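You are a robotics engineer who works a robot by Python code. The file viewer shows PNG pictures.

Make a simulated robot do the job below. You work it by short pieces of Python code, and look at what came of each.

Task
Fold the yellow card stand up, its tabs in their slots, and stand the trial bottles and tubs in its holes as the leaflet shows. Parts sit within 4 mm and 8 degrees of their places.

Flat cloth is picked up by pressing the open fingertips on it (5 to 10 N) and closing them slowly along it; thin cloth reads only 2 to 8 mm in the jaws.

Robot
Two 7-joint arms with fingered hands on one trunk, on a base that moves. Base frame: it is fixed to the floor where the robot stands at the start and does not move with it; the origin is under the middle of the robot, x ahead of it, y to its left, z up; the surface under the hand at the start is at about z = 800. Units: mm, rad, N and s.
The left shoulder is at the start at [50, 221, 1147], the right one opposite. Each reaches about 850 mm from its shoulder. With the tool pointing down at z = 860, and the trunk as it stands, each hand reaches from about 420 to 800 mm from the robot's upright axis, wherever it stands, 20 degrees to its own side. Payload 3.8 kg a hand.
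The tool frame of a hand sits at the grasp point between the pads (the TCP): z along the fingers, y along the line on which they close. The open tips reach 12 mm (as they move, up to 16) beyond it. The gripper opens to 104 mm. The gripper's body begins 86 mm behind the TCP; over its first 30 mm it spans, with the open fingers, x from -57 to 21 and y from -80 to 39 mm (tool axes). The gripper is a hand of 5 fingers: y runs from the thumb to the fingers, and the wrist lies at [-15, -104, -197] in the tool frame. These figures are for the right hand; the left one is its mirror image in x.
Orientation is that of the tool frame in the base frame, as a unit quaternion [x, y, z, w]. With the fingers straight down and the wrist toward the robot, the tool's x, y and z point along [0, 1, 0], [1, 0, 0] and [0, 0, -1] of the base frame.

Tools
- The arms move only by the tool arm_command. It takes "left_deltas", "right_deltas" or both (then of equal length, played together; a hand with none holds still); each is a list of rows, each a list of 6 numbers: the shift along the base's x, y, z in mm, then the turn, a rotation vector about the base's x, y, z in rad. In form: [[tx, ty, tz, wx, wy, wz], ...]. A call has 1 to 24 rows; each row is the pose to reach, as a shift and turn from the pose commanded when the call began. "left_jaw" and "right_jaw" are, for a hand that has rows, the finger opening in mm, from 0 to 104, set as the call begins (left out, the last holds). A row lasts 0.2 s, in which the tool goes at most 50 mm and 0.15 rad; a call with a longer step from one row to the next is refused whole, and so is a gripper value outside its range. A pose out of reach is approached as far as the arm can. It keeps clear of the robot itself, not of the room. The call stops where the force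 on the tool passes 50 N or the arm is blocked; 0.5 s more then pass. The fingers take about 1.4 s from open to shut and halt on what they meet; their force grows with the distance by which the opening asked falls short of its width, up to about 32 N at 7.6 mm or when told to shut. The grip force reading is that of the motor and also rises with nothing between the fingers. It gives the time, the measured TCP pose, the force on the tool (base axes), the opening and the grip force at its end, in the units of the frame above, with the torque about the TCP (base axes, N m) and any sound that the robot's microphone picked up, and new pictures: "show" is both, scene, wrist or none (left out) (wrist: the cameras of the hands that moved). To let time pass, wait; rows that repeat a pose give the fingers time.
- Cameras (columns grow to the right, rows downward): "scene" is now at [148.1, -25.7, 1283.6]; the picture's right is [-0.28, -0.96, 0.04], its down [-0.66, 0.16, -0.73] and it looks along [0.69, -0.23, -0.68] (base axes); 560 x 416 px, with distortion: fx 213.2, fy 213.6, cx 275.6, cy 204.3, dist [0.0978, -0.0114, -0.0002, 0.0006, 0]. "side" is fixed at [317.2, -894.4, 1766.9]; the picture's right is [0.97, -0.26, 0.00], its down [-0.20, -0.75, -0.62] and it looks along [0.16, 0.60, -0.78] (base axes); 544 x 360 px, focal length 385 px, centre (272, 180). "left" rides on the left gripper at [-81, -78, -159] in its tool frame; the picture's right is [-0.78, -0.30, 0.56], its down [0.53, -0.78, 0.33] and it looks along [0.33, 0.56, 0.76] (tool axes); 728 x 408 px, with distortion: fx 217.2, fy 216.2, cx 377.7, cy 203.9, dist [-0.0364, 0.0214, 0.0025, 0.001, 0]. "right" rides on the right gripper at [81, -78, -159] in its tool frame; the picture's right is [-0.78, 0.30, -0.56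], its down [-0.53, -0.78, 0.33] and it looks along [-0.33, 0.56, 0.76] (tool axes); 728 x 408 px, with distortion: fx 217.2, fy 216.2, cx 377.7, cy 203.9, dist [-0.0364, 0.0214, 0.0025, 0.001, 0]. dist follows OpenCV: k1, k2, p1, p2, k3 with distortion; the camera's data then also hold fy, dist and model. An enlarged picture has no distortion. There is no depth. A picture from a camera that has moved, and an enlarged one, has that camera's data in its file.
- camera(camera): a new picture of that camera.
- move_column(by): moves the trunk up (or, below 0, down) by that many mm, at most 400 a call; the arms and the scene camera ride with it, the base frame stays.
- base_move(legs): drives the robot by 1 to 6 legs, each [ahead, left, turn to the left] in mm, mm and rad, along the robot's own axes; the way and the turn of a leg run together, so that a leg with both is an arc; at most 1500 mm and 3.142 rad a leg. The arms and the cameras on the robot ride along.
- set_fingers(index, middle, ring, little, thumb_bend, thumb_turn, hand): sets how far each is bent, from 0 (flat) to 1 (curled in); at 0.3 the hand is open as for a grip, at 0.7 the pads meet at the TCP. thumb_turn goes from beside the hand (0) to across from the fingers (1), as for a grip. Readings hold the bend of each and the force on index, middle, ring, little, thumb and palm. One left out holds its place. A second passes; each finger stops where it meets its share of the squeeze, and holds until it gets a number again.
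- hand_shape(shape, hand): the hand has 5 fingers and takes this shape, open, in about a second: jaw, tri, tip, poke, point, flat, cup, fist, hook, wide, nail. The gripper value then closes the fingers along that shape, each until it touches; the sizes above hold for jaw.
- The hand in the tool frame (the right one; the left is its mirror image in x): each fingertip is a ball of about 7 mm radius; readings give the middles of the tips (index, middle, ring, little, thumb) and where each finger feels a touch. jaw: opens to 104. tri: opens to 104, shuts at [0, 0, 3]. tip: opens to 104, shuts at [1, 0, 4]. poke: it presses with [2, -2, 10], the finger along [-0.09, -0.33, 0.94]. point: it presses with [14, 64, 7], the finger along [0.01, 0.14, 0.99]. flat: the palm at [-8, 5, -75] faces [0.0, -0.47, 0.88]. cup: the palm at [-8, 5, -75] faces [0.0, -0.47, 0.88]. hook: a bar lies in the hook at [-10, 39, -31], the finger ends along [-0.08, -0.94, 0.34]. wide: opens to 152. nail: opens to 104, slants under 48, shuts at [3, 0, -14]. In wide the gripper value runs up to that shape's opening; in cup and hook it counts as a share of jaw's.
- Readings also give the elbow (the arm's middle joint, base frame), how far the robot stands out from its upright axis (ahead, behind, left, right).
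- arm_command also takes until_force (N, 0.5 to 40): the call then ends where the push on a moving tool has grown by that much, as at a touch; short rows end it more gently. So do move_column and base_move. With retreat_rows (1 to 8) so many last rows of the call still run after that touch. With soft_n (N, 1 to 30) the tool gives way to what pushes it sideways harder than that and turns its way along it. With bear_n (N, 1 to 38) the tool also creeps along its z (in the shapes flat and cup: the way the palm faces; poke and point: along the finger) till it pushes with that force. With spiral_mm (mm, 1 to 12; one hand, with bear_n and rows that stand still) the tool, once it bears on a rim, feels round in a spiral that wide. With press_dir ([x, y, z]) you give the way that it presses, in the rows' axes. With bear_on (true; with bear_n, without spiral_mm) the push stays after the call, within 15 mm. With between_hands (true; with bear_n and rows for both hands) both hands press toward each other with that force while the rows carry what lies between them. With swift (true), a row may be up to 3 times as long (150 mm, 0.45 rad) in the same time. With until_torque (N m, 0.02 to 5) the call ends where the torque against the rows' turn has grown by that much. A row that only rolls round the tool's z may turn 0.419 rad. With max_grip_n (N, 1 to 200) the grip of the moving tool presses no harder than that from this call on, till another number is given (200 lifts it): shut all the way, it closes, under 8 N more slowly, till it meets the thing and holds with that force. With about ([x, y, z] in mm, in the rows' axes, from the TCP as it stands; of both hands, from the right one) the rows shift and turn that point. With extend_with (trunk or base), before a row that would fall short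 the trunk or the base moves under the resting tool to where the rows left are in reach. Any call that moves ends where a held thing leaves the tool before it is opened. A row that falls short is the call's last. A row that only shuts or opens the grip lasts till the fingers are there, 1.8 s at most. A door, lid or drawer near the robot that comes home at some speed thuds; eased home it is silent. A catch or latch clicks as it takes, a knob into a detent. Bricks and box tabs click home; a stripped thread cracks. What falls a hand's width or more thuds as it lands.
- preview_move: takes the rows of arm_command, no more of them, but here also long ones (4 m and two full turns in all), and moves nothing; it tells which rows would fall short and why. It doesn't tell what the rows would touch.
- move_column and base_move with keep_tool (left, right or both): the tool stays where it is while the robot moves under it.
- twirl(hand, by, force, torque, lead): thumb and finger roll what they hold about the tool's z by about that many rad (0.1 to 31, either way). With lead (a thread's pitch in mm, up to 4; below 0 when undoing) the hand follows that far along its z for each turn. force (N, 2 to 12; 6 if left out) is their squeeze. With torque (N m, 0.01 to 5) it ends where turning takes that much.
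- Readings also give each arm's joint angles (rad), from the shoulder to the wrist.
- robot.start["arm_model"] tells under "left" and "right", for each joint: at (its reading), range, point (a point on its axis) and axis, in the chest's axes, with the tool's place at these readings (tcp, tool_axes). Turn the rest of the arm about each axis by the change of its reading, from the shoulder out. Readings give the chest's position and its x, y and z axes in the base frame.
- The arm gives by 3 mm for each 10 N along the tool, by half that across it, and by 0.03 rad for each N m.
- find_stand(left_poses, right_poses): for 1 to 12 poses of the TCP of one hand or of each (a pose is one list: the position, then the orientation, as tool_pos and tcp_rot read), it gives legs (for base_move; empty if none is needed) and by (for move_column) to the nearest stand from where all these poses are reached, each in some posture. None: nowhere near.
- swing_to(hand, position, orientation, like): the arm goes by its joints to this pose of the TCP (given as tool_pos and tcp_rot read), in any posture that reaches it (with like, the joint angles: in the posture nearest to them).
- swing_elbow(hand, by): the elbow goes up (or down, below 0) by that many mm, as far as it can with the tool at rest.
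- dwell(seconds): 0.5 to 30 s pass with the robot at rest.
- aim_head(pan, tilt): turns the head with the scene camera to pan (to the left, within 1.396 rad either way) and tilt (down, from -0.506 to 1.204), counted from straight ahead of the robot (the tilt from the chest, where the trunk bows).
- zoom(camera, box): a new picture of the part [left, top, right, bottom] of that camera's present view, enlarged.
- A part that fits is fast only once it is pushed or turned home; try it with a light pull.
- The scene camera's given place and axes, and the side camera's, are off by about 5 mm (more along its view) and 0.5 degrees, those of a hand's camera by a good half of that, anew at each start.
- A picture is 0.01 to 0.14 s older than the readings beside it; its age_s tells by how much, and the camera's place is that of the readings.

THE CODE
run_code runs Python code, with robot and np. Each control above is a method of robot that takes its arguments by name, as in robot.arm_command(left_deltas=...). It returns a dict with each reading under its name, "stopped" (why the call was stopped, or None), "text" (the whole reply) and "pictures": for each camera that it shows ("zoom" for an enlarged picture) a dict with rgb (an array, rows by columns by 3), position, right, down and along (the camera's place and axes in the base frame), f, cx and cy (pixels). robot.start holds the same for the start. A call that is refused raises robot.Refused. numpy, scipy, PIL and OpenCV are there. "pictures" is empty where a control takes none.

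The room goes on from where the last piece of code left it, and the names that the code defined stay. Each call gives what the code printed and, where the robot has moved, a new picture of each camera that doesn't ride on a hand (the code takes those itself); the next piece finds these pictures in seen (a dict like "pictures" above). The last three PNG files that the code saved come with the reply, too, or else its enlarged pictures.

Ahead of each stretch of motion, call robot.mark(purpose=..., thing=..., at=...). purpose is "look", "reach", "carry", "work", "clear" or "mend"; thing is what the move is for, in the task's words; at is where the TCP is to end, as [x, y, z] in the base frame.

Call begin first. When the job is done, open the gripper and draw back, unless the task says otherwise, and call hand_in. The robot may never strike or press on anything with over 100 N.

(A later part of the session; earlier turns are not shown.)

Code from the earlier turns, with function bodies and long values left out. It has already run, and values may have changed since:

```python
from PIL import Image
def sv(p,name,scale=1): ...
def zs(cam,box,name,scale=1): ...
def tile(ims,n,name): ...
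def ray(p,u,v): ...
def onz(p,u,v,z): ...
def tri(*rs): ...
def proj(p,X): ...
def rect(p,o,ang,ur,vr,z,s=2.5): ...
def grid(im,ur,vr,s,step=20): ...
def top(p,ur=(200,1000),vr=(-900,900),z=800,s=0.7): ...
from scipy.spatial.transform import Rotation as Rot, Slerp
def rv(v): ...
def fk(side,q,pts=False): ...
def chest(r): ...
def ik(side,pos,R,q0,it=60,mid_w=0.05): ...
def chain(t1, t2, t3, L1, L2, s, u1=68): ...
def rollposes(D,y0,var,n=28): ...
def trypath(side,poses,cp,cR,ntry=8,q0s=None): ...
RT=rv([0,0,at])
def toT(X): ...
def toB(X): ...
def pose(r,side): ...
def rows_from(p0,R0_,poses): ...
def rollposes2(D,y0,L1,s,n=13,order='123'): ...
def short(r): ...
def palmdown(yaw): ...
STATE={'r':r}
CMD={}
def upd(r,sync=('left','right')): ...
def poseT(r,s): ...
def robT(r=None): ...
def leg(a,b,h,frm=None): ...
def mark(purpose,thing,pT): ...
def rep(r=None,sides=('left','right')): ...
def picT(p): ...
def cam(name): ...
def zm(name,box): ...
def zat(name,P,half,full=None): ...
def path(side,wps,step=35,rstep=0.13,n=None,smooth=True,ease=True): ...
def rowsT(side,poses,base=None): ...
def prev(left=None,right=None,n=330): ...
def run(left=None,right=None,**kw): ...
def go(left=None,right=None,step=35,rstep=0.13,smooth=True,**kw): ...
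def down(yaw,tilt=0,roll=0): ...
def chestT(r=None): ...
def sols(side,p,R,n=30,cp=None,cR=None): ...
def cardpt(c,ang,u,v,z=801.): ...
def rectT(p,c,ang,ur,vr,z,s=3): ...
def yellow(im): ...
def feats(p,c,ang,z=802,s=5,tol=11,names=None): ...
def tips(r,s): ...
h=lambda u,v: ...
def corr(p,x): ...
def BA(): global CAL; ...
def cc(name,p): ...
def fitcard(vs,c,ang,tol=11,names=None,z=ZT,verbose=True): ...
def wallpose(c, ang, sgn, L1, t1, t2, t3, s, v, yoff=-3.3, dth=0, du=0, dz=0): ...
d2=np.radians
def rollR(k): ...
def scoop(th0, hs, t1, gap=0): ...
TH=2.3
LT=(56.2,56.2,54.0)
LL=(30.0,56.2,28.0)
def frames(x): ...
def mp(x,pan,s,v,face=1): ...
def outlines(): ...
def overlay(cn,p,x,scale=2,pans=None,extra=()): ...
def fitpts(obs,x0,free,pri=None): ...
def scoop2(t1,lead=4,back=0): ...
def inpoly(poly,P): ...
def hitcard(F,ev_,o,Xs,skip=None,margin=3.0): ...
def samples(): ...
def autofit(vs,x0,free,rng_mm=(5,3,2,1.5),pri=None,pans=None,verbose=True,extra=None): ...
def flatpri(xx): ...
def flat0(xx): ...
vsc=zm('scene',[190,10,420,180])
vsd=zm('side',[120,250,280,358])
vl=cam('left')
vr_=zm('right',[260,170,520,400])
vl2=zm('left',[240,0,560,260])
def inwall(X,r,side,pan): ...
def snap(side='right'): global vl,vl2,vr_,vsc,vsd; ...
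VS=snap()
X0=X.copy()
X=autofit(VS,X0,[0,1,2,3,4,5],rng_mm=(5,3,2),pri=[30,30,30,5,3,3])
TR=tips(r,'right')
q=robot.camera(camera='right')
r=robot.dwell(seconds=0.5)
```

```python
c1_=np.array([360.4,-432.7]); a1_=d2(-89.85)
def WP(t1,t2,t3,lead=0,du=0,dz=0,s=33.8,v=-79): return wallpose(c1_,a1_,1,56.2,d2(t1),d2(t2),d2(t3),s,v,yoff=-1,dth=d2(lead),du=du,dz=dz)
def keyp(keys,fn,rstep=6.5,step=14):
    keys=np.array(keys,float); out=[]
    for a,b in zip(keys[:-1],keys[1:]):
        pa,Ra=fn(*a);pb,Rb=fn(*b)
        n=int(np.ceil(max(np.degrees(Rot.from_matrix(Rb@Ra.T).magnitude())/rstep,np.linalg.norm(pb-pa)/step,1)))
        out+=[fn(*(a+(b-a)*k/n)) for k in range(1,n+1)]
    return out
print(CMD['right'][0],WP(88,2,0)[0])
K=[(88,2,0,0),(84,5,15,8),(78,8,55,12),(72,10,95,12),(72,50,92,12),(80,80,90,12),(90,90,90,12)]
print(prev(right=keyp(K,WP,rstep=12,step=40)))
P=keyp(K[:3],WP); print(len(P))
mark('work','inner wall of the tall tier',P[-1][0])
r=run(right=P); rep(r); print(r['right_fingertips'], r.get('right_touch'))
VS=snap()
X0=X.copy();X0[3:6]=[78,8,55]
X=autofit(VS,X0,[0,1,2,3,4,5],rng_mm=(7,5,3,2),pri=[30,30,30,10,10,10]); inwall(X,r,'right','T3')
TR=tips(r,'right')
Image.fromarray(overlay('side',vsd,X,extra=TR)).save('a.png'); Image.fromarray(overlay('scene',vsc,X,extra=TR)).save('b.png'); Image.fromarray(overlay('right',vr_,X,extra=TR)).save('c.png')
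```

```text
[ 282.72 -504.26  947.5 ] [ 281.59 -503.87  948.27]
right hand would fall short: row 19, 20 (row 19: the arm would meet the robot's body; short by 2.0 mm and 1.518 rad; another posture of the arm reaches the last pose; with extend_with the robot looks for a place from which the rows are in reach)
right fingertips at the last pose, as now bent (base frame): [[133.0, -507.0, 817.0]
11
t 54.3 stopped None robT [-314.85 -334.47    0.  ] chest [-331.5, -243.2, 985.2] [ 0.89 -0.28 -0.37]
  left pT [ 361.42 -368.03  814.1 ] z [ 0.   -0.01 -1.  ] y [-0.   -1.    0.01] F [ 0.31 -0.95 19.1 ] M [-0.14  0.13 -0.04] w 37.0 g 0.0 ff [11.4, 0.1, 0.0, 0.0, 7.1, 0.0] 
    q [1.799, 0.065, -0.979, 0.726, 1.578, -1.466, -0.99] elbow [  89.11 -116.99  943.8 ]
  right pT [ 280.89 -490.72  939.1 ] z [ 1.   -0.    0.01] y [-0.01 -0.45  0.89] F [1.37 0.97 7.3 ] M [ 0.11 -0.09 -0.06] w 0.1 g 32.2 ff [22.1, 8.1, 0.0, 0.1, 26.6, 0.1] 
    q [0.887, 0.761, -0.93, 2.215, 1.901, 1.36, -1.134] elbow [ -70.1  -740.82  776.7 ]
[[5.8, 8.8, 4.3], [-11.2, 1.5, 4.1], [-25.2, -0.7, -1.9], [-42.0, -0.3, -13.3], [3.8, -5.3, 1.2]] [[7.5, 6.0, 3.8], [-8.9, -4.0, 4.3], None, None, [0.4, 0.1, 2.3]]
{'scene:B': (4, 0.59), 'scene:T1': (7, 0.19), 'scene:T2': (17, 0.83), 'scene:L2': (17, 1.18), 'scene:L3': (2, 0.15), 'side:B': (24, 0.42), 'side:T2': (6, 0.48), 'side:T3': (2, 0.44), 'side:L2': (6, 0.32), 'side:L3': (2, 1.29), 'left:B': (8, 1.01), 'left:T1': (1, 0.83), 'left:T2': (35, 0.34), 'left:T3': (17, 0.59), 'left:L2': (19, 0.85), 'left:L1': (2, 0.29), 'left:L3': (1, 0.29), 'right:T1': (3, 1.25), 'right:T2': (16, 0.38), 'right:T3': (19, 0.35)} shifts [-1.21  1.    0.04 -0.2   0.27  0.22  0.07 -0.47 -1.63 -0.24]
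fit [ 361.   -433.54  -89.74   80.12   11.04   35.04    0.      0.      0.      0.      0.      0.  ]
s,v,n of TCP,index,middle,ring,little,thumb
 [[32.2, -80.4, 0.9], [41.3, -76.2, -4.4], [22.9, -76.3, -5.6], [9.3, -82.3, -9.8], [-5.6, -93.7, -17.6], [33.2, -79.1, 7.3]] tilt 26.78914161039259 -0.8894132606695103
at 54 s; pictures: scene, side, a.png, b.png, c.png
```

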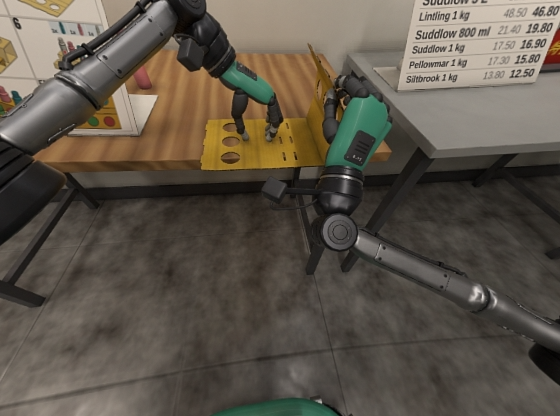

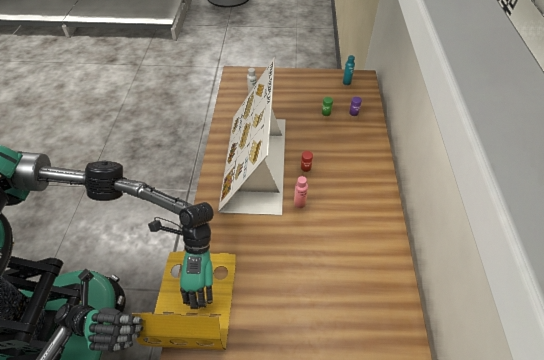

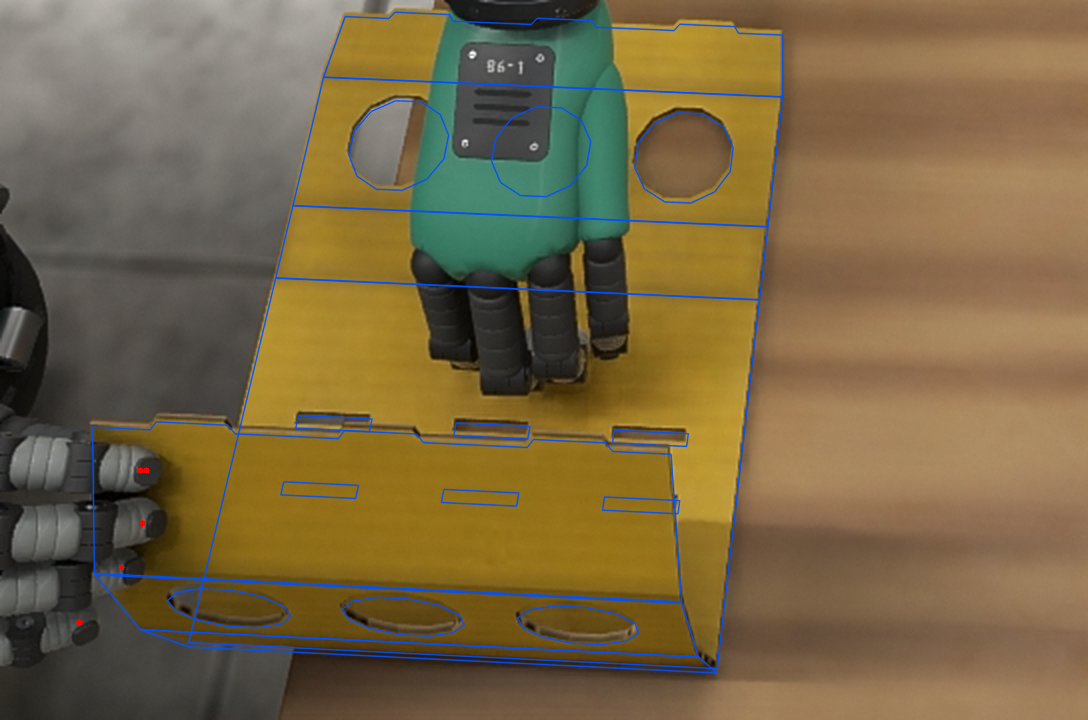

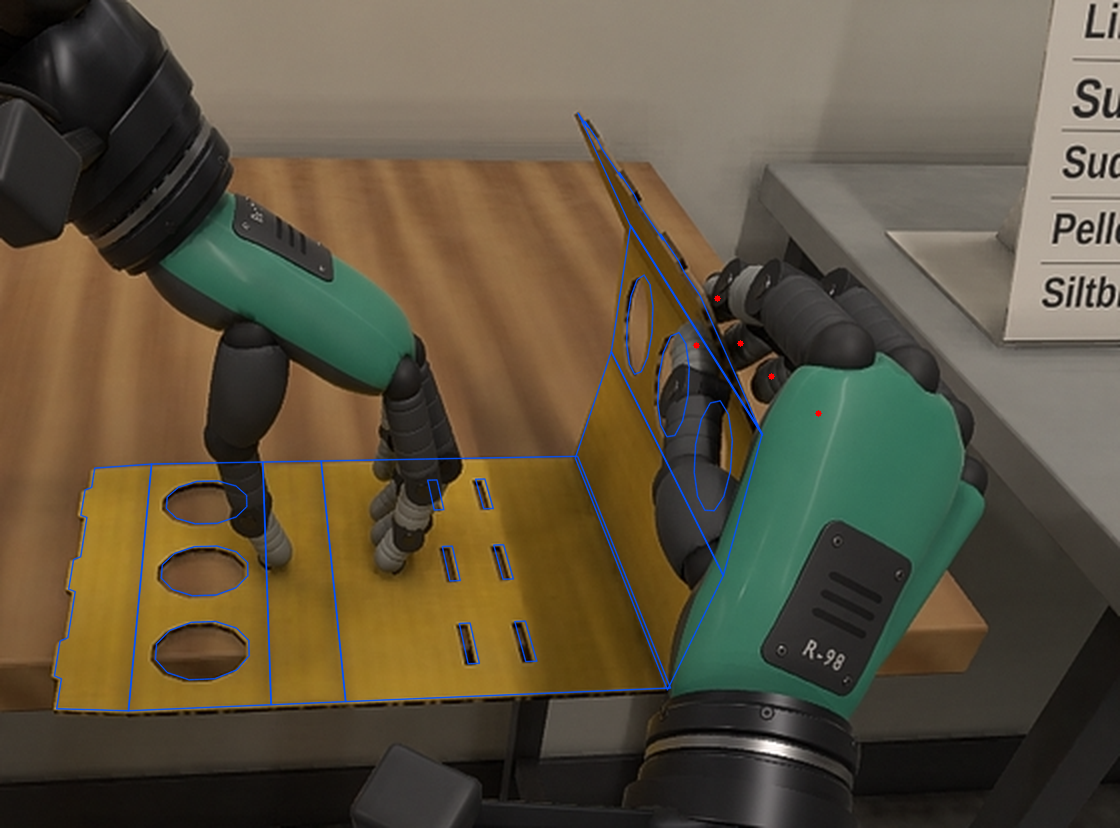

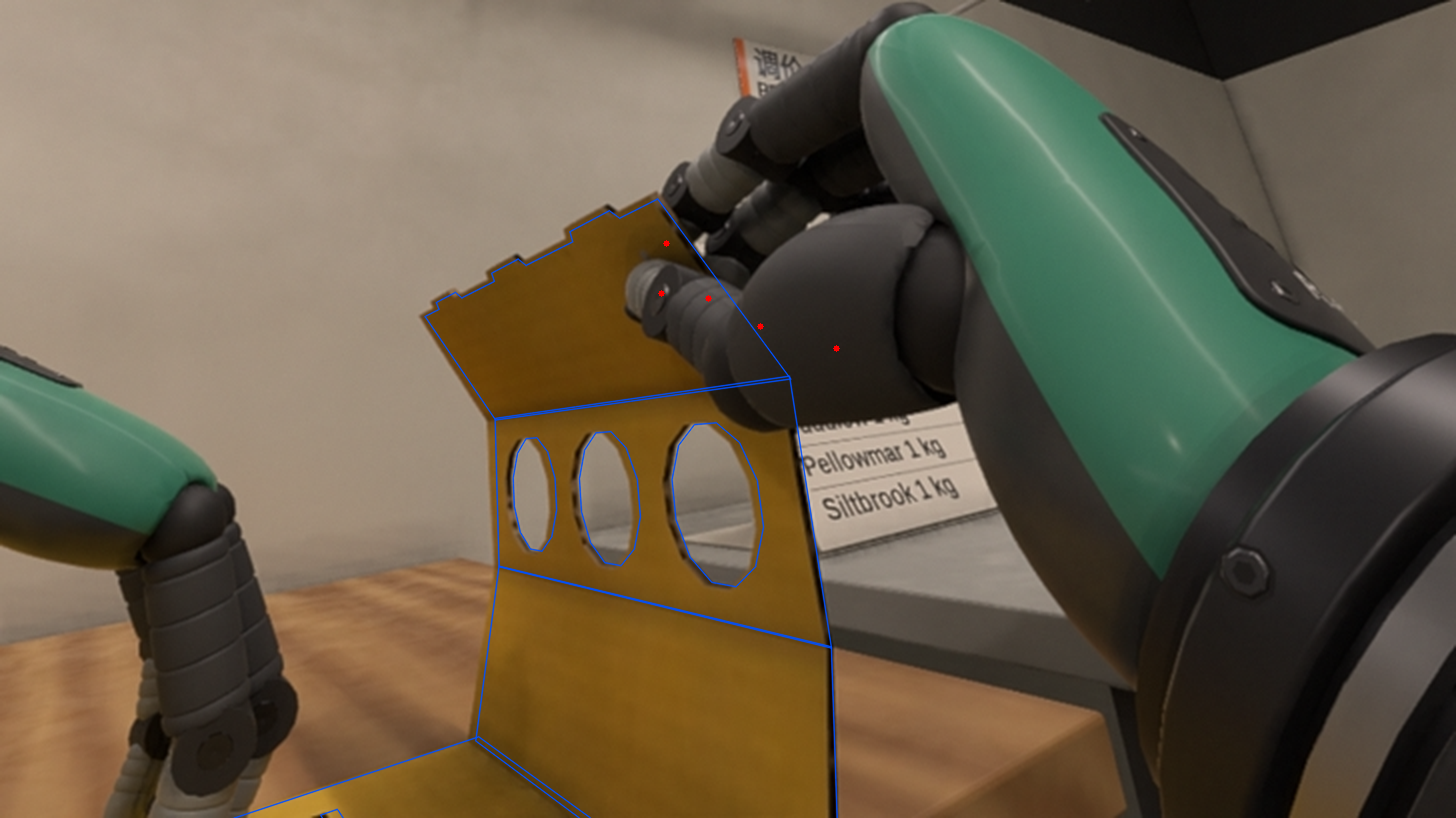

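```python
def rowsT(side,poses,base=None):
    p0,R0_=base or CMD[side]; out=[]; last=np.zeros(3)
    for p,R in poses:
        w=Rot.from_matrix(R@R0_.T).as_rotvec(); n=np.linalg.norm(w)
        if n>1e-6:
            w2=w*(n-2*np.pi)/n
            if np.linalg.norm(w2-last)<np.linalg.norm(w-last): w=w2
        last=w; out.append(list(map(float,np.r_[RT@(p-p0),RT@w])))
    return out
def WP(t1,t2,t3,lead=0,du=0,dz=0,s=32.2,v=-79.5): return wallpose(c1_,a1_,1,56.2,d2(t1),d2(t2),d2(t3),s,v,yoff=0.9,dth=d2(lead),du=du,dz=dz)
print(CMD['right'][0],WP(80,11,38,24)[0])
K=[(80,11,38,24),(76,14,70,26),(72,22,90,26),(72,50,90,26),(80,80,90,26),(90,90,90,26),(90,90,90,38)]
print(prev(right=keyp(K,WP,rstep=12,step=40)))
```

```text
[ 281.55 -490.87  935.18] [ 281.05 -488.72  938.1 ]
right hand would fall short: row 16 (row 16: joint 3, 5, 7 at its end (1 is at the shoulder); short by 1.0 mm and 0.157 rad; another posture of the arm reaches the last pose; with extend_with the robot looks for a place from which the rows are in reach)
right fingertips at the last pose, as now bent (base frame): [[133.0, -509.0
at 54 s; pictures: scene, side
```

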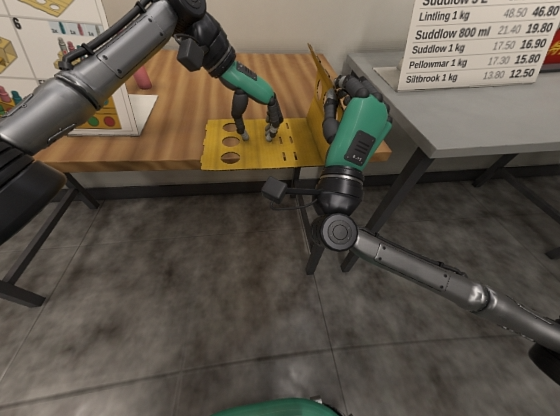

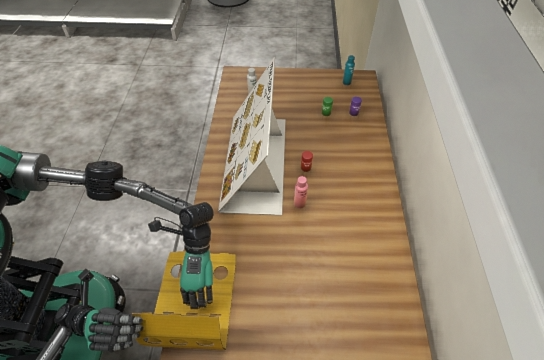

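```python
P=keyp(K[:3],WP); print(len(P),prev(right=P))
mark('work','inner wall of the tall tier',P[-1][0])
r=run(right=P); rep(r); print(r['right_fingertips'], r.get('right_touch'))
VS=snap()
X0=X.copy();X0[3:6]=[74,22,86]
X=autofit(VS,X0,[0,1,2,3,4,5],rng_mm=(8,6,4,3,2),pri=[30,30,30,10,10,10]); inwall(X,r,'right','T3')
TR=tips(r,'right')
Image.fromarray(overlay('scene',vsc,X,extra=TR)).save('b.png'); Image.fromarray(overlay('right',vr_,X,extra=TR)).save('c.png')
```

```text
10 ok
t 56.9 stopped None robT [-314.85 -334.47    0.  ] chest [-331.3, -243.7, 985.2] [ 0.89 -0.28 -0.37]
  left pT [ 361.48 -367.9   814.1 ] z [ 0. -0. -1.] y [-0.01 -1.    0.  ] F [ 0.72 -0.61 21.1 ] M [ 0.18  0.11 -0.07] w 36.7 g 0.1 ff [7.8, 0.3, 0.0, 0.0, 12.7, 0.0] 
    q [1.803, 0.061, -0.984, 0.723, 1.574, -1.47, -0.988] elbow [  89.57 -118.73  943.3 ]
  right pT [ 279.66 -482.08  908.9 ] z [ 1.   -0.    0.01] y [-0.01  0.5   0.86] F [ 1.26 -0.01  1.5 ] M [ 0.05 -0.09  0.06] w 0.1 g 32.0 ff [21.6, 9.8, 0.0, 0.0, 30.4, 0.0] 
    q [0.97, 1.159, -1.031, 2.262, 1.803, 0.885, -1.543] elbow [-108.82 -813.23  858.7 ]
[[4.8, 8.7, 3.6], [-11.2, 1.5, 4.1], [-25.2, -0.7, -1.9], [-42.0, -0.3, -13.3], [2.4, -5.7, 1.4]] [[7.1, 4.1, 3.6], [-9.6, -3.1, 4.3], None, None, [-0.9, -0.7, 2.9]]
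{'scene:B': (15, 0.65), 'scene:T1': (3, 0.37), 'scene:T2': (13, 1.85), 'scene:T3': (28, 0.38), 'scene:L2': (19, 1.68), 'scene:L3': (5, 0.65), 'side:B': (10, 0.82), 'side:T2': (26, 0.63), 'side:T3': (2, 1.25), 'side:L2': (8, 0.51), 'side:L3': (1, 0.25), 'left:B': (9, 0.78), 'left:T1': (4, 0.6), 'left:T2': (41, 0.88), 'left:T3': (30, 0.53), 'left:L2': (13, 0.4), 'left:L1': (2, 0.62), 'left:L3': (1, 0.35), 'right:T2': (18, 0.38), 'right:T3': (23, 0.18)} shifts [-0.43  0.47  0.84  0.52  0.39 -0.01  0.94  0.03 -0.66 -1.07]
fit [ 359.48 -432.21  -90.02   76.04   12.95   97.44    0.      0.      0.      0.      0.      0.  ]
s,v,n of TCP,index,middle,ring,little,thumb
 [[32.9, -79.8, 0.3], [40.8, -76.2, -5.8], [23.2, -75.8, -5.7], [9.5, -81.8, -9.2], [-5.7, -93.3, -16.3], [32.8, -78.4, 6.4]] tilt 23.729859459445127 -0.3265712478977499
at 57 s; pictures: scene, side, b.png, c.png
```

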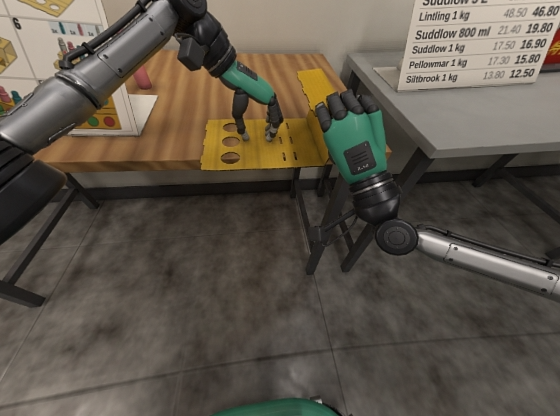

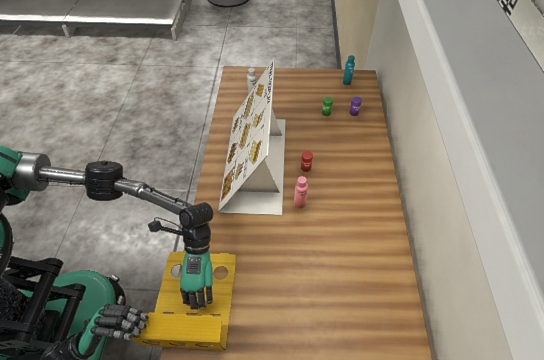

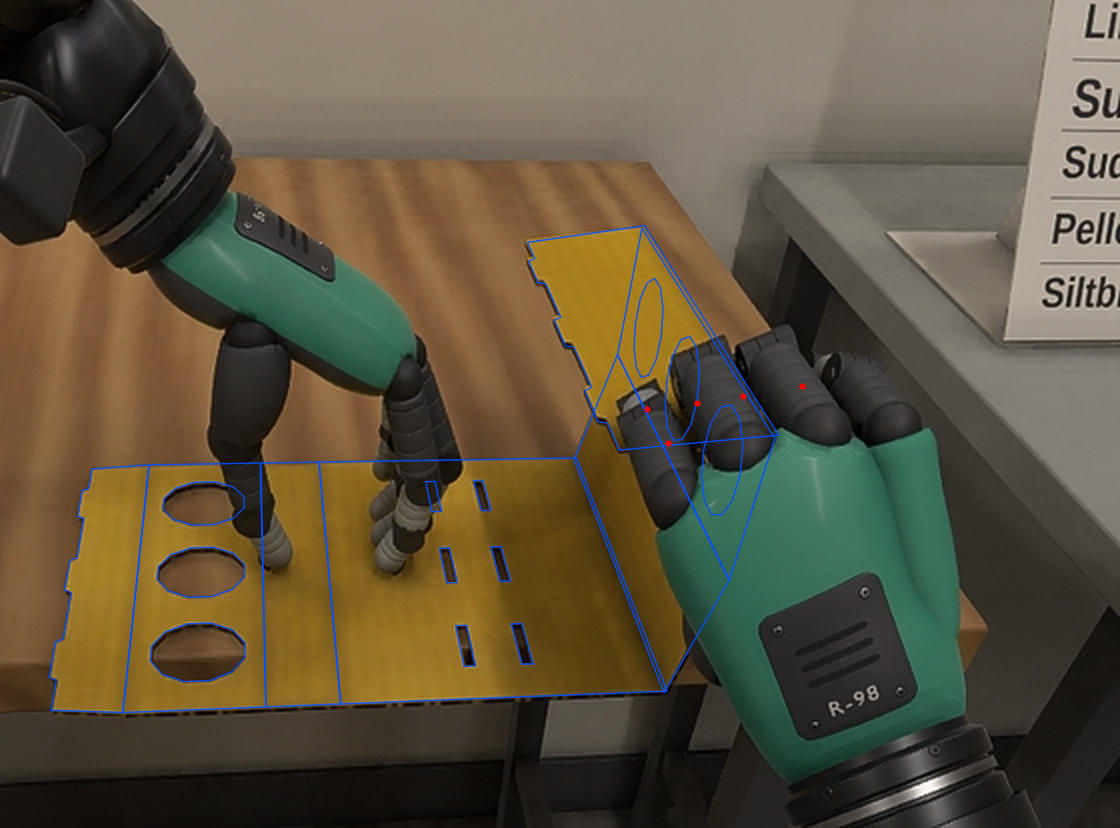

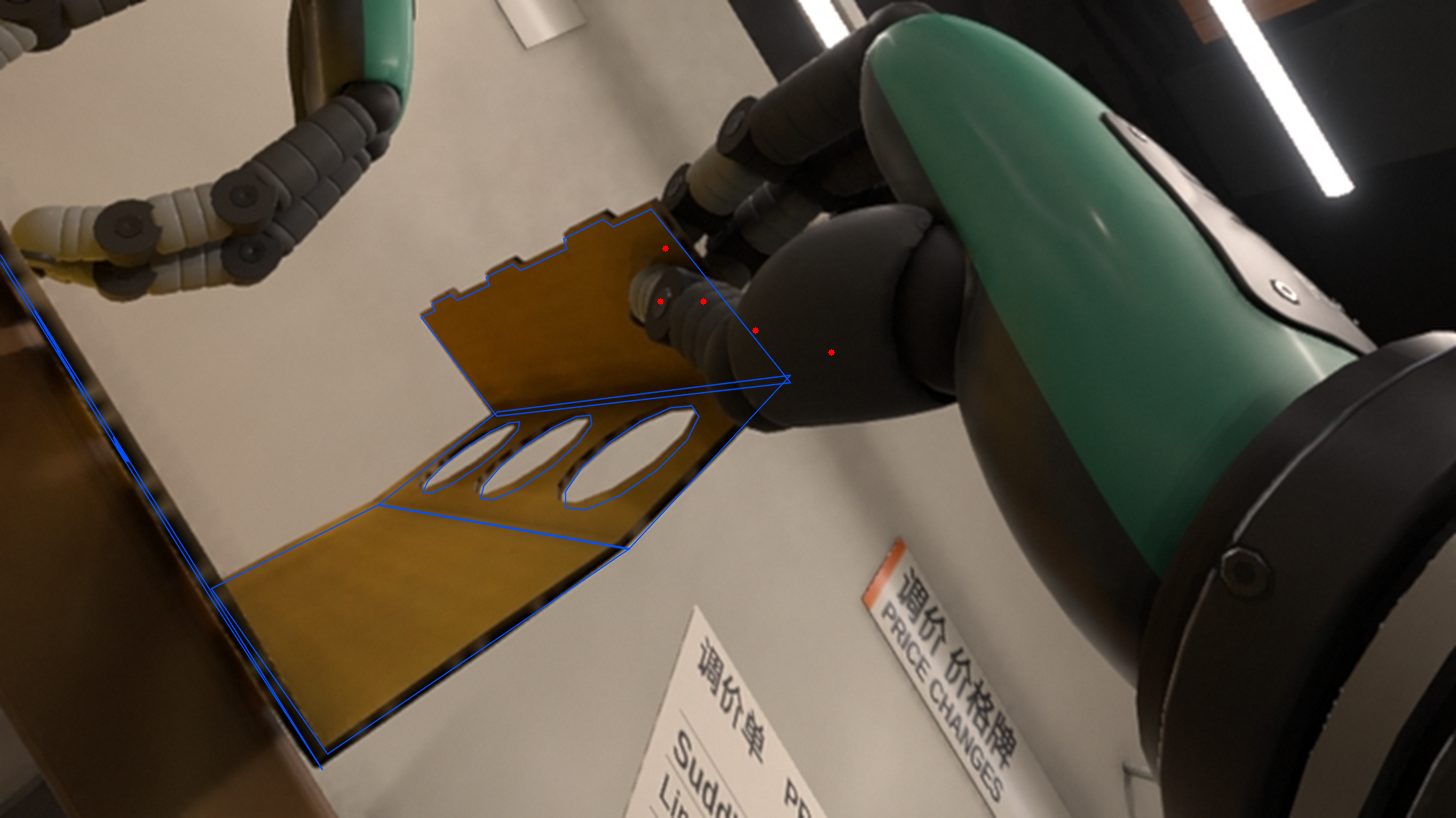

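```python
def WP(t1,t2,t3,lead=0,du=0,dz=0,s=32.7,v=-79.3): return wallpose(c1_,a1_,1,56.2,d2(t1),d2(t2),d2(t3),s,v,yoff=0.5,dth=d2(lead),du=du,dz=dz)
K=[(72,22,90,26),(73,50,92,24),(80,80,92,23),(85,84,92,22)]
P=keyp(K,WP); print(len(P),prev(right=P+keyp([K[-1],(90,90,90,24)],WP)))
mark('work','inner wall of the tall tier',P[-1][0])
r=run(right=P); rep(r); print(r['right_fingertips'], r.get('right_touch'))
VS=snap(); vl3=zm('left',[290,80,480,250]); VS.append(('left',vl3))
X0=X.copy();X0[3:6]=[85,84,92]
X=autofit(VS,X0,[0,1,2,3,4,5],rng_mm=(8,6,4,3,2),pri=[30,30,30,10,10,10]); inwall(X,r,'right','T3')
def tabpos(X,pan):
    F,ev_=frames(X);o,d,n=F[pan];L=(LT if pan[0]=='T' else LL)[2]+3; b,eu_,ez_=F['B']; t=o+L*d-b
    print('tab tip u %.1f, above base top %.1f'%(t@eu_,t@ez_-TH/2))
tabpos(X,'T3')
TR=tips(r,'right')
Image.fromarray(overlay('side',vsd,X,extra=TR)).save('a.png');Image.fromarray(overlay('scene',vsc,X,extra=TR)).save('b.png'); Image.fromarray(overlay('left',vl3,X,extra=TR)).save('c.png')
```

```text
13 ok
t 60.1 stopped None robT [-314.85 -334.47    0.  ] chest [-332.2, -244.0, 982.4] [ 0.89 -0.28 -0.37]
  left pT [ 361.45 -367.18  814.5 ] z [ 0.01  0.   -1.  ] y [-0.01 -1.   -0.  ] F [ 1.45 -0.9  19.9 ] M [ 0.26  0.04 -0.01] w 38.1 g 0.1 ff [3.9, 2.6, 0.0, 0.1, 13.1, 0.0] 
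    q [1.805, 0.065, -0.983, 0.731, 1.573, -1.471, -0.986] elbow [  88.06 -118.28  942.5 ]
  right pT [ 279.74 -446.4   837.  ] z [1. 0. 0.] y [-0.    0.97 -0.23] F [-1.23  0.23  2.  ] M [ 0.05 -0.    0.05] w 0.1 g 32.5 ff [17.7, 10.8, 3.7, 0.1, 31.3, 0.0] 
    q [2.037, 1.22, -1.995, 2.335, 2.723, 0.511, -3.028] elbow [ -71.27 -819.75  965.  ]
[[6.5, 5.5, 2.7], [-11.4, 3.7, 4.7], [-26.1, 1.6, -0.9], [-42.0, -0.3, -13.3], [-0.6, -6.1, 1.9]] [[6.5, 2.8, 3.1], [-11.2, -1.3, 4.7], [-25.1, -3.5, -1.6], None, [-2.3, -3.1, 1.4]]
{'scene:B': (7, 0.56), 'scene:T1': (25, 0.93), 'scene:T2': (40, 1.14), 'scene:T3': (8, 0.45), 'scene:L1': (1, 0.27), 'scene:L2': (22, 1.21), 'scene:L3': (8, 1.01), 'side:B': (33, 0.81), 'side:T1': (31, 0.82), 'side:T2': (6, 0.8), 'side:T3': (5, 0.15), 'side:L2': (6, 0.7), 'side:L3': (1, 0.16), 'left:B': (16, 0.4), 'left:T1': (14, 1.33), 'left:T2': (17, 0.56), 'left:L2': (19, 0.85), 'left:L1': (1, 0.59), 'right:B': (1, 1.26), 'right:T1': (2, 0.84), 'right:T2': (23, 0.2), 'right:T3': (8, 0.7), 'right:L1': (1, 1.37)} shifts [-0.19  0.55  0.67  0.17 -0.04 -0.02 -0.05 -0.22 -0.76 -0.25  0.   -0.09]
fit [ 359.54 -432.22  -89.75   91.44   74.11  105.77    0.      0.      0.      0.      0.      0.  ]
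s,v,n of TCP,index,middle,ring,little,thumb
 [[35.3, -79.9, 0.9], [42.8, -77.1, -3.2], [24.9, -75.2, -5.1], [10.2, -80.9, -6.1], [-5.7, -93.4, -7.6], [33.5, -78.0, 6.7]] tilt 12.043720574368177 0.054263862247532324
tab tip u 13.5, above base top 12.1
at 60 s; pictures: scene, side, a.png, b.png, c.png
```

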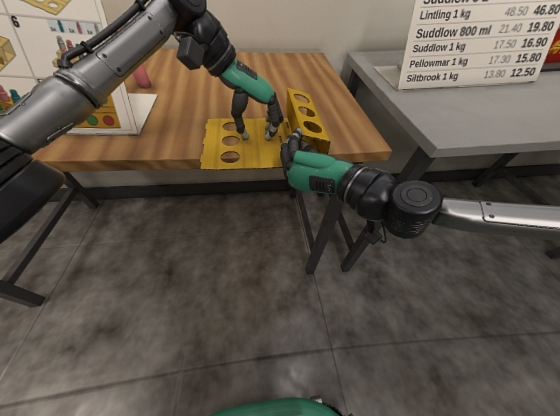

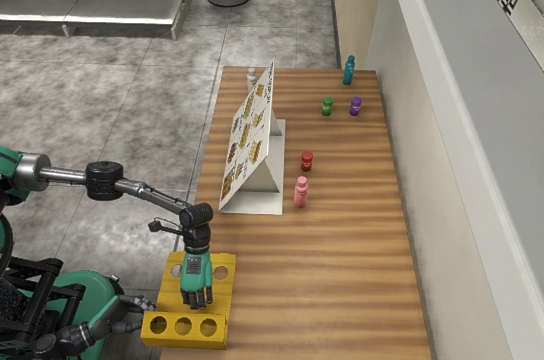

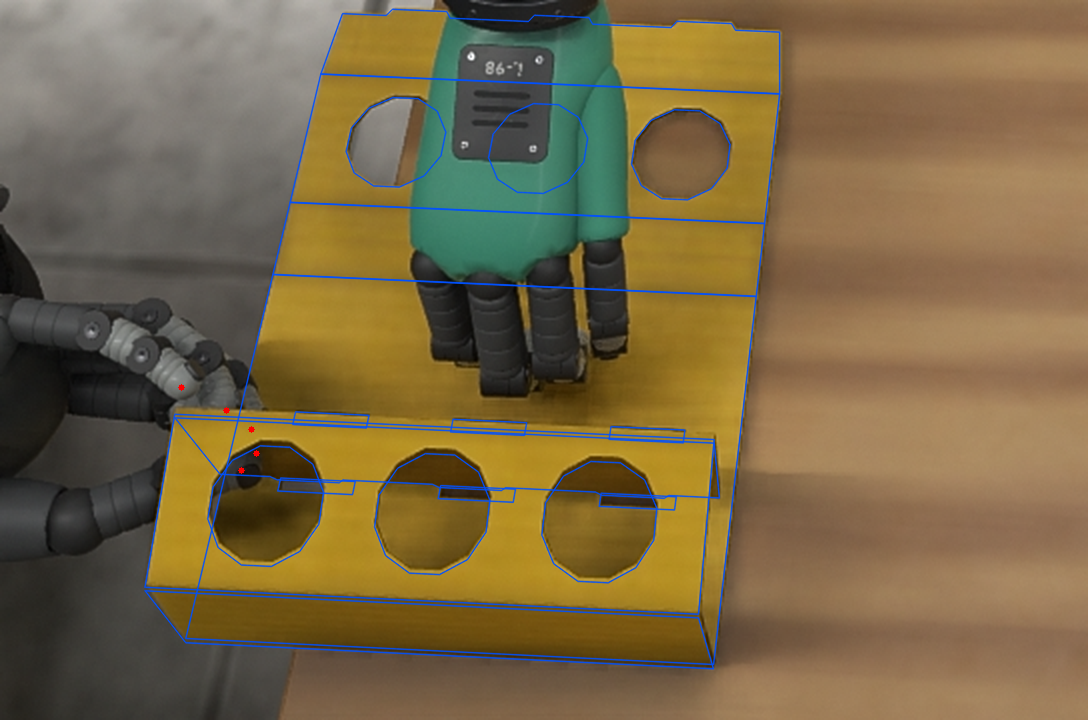

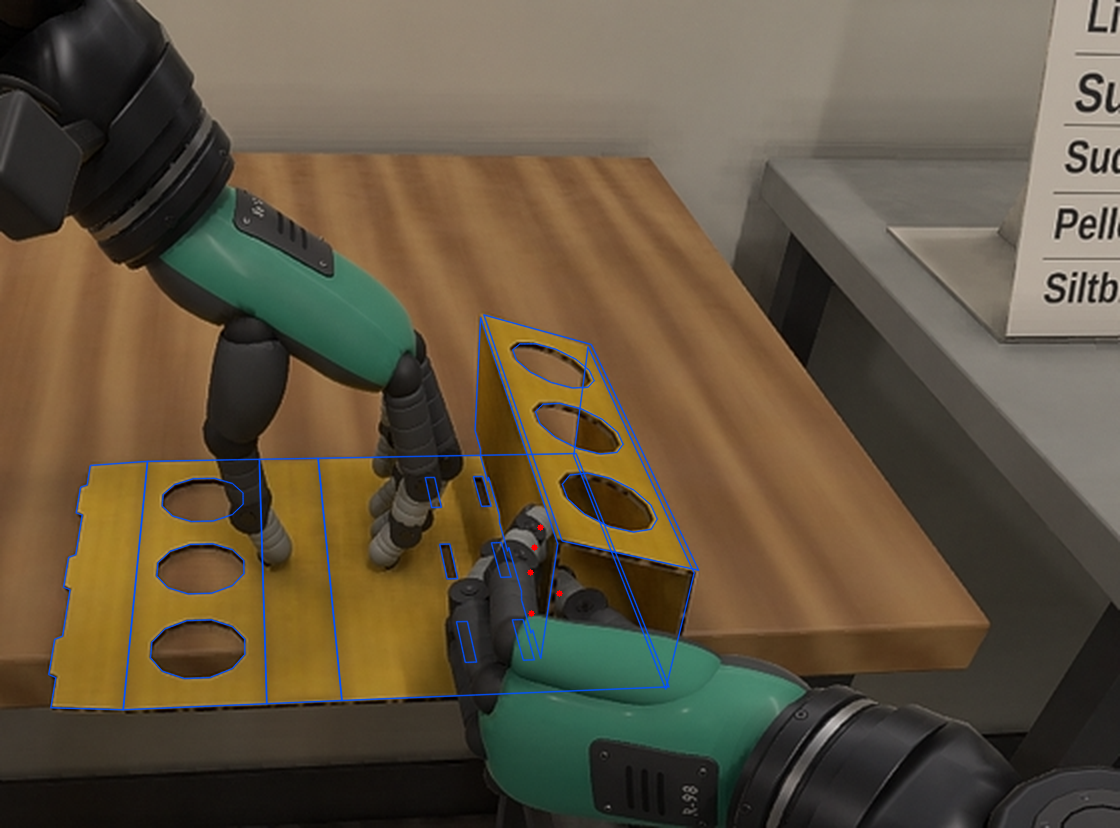

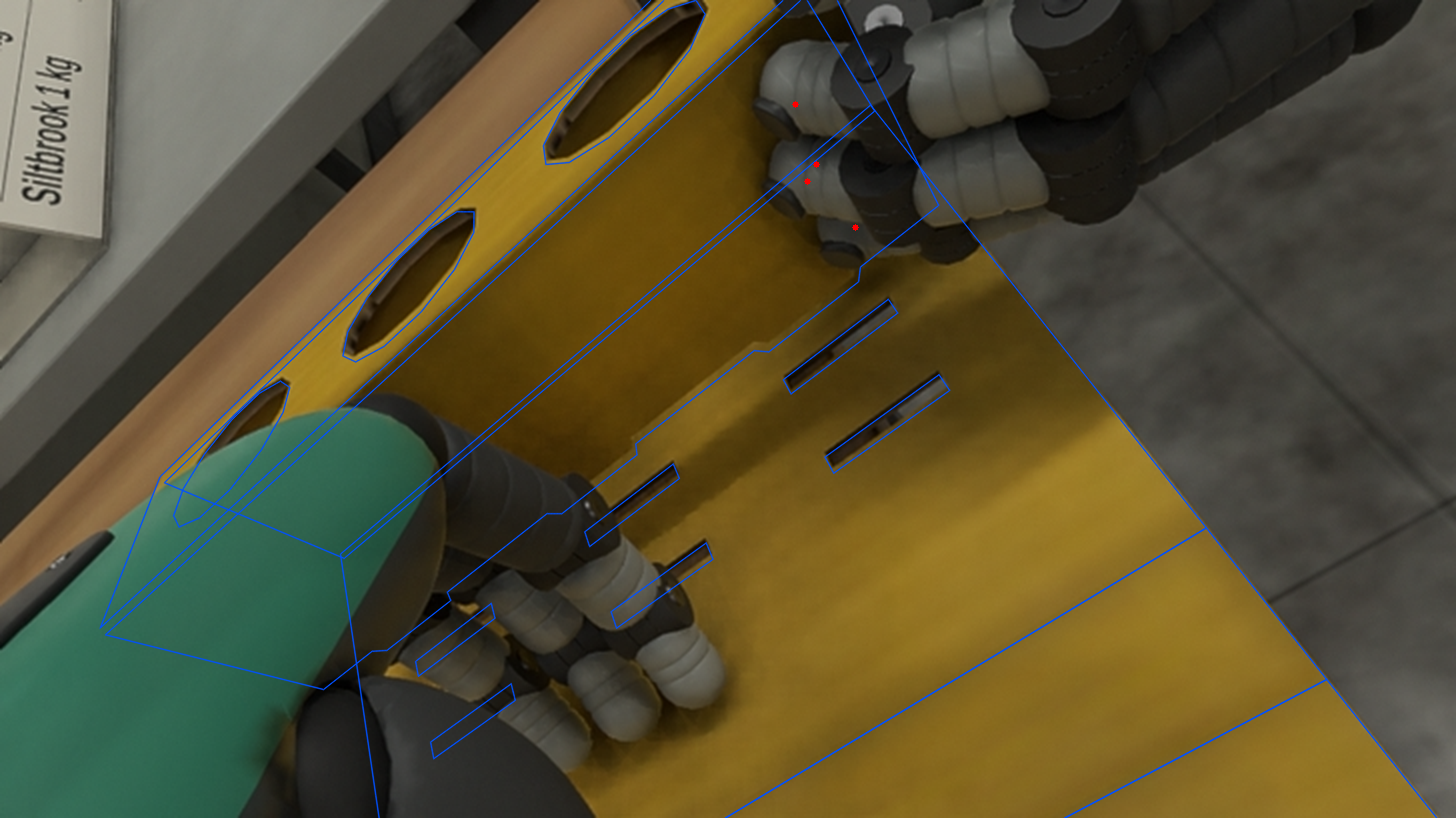

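```python
pc,Rc=CMD['right']; print(pc)
P=[(pc+np.array([0,0.8,-9])*k/3,Rc) for k in (1,2,3)]
print(prev(right=P+[(pc+[0,1,-18],Rc)]))
mark('work','tabs of the tall tier',pc+[0,0.8,-15])
r=run(right=P); rep(r,['right']); print(r['right_fingertips'], r.get('right_touch'))
def snap2():
    global vsc2,vl3
    VS=snap(); vl3=zm('left',[330,110,460,230]); vsc2=zm('scene',[255,85,335,165]); return VS+[('left',vl3),('scene',vsc2)]
VS=snap2()
X0=X.copy();X0[3:6]=[91,84,96]
X=autofit(VS,X0,[0,1,2,3,4,5],rng_mm=(5,4,3,2),pri=[30,30,30,10,10,10]); inwall(X,r,'right','T3'); tabpos(X,'T3')
sv(vsc2,'a.png',2); Image.fromarray(overlay('scene',vsc2,X)).save('b.png'); Image.fromarray(overlay('left',vl3,X,pans=['B','T3'])).save('c.png')
```

```text
[ 281.13 -446.02  836.43]
ok
t 61.4 stopped None robT [-314.85 -334.47    0.  ] chest [-330.3, -244.5, 981.1] [ 0.88 -0.28 -0.37]
  right pT [ 281.15 -447.84  827.9 ] z [1. 0. 0.] y [-0.    0.97 -0.23] F [-1.13  0.89  1.3 ] M [0.05 0.02 0.02] w 0.1 g 32.2 ff [17.5, 10.4, 3.3, 0.0, 30.6, 0.0] 
    q [2.138, 1.196, -2.122, 2.33, 2.642, 0.536, -2.929] elbow [ -63.36 -818.54  975.8 ]
[[6.5, 5.5, 2.7], [-12.2, 4.0, 5.2], [-28.4, 1.1, -2.7], [-42.0, -0.3, -13.3], [-0.8, -7.8, 1.8]] [[5.9, 1.1, 3.5], [-10.7, -1.7, 4.7], [-27.4, -4.5, -3.2], None, [-2.0, -2.5, 2.1]]
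{'scene:B': (6, 0.31), 'scene:T1': (31, 1.56), 'scene:T2': (41, 0.4), 'scene:T3': (8, 0.14), 'scene:L1': (2, 0.84), 'scene:L2': (20, 1.22), 'scene:L3': (9, 0.85), 'side:B': (35, 0.97), 'side:T1': (31, 0.63), 'side:T2': (2, 2.39), 'side:L2': (5, 0.54), 'side:L3': (2, 0.18), 'left:B': (16, 0.23), 'left:T1': (9, 0.28), 'left:T2': (7, 1.65), 'left:L2': (15, 0.24), 'left:L1': (2, 0.55), 'left:L3': (1, 0.32), 'right:T2': (23, 0.26), 'right:T3': (2, 0.79), 'right:L1': (1, 1.93)} shifts [ 0.13  0.31  1.1   0.57  0.2   0.31  0.48 -0.21 -0.08 -0.95  0.17  0.19  0.06  0.  ]
fit [ 359.41 -431.86  -89.75   88.82   85.92   97.22    0.      0.      0.      0.      0.      0.  ]
s,v,n of TCP,index,middle,ring,little,thumb
 [[35.6, -78.3, 1.2], [43.1, -75.6, -2.9], [24.4, -73.2, -5.1], [8.0, -81.2, -5.5], [-5.6, -91.8, -6.8], [33.3, -76.5, 8.7]] tilt 11.403674455955002 0.048719359956016395
tab tip u 15.1, above base top 3.2
at 61 s; pictures: scene, side, a.png, b.png, c.png
```

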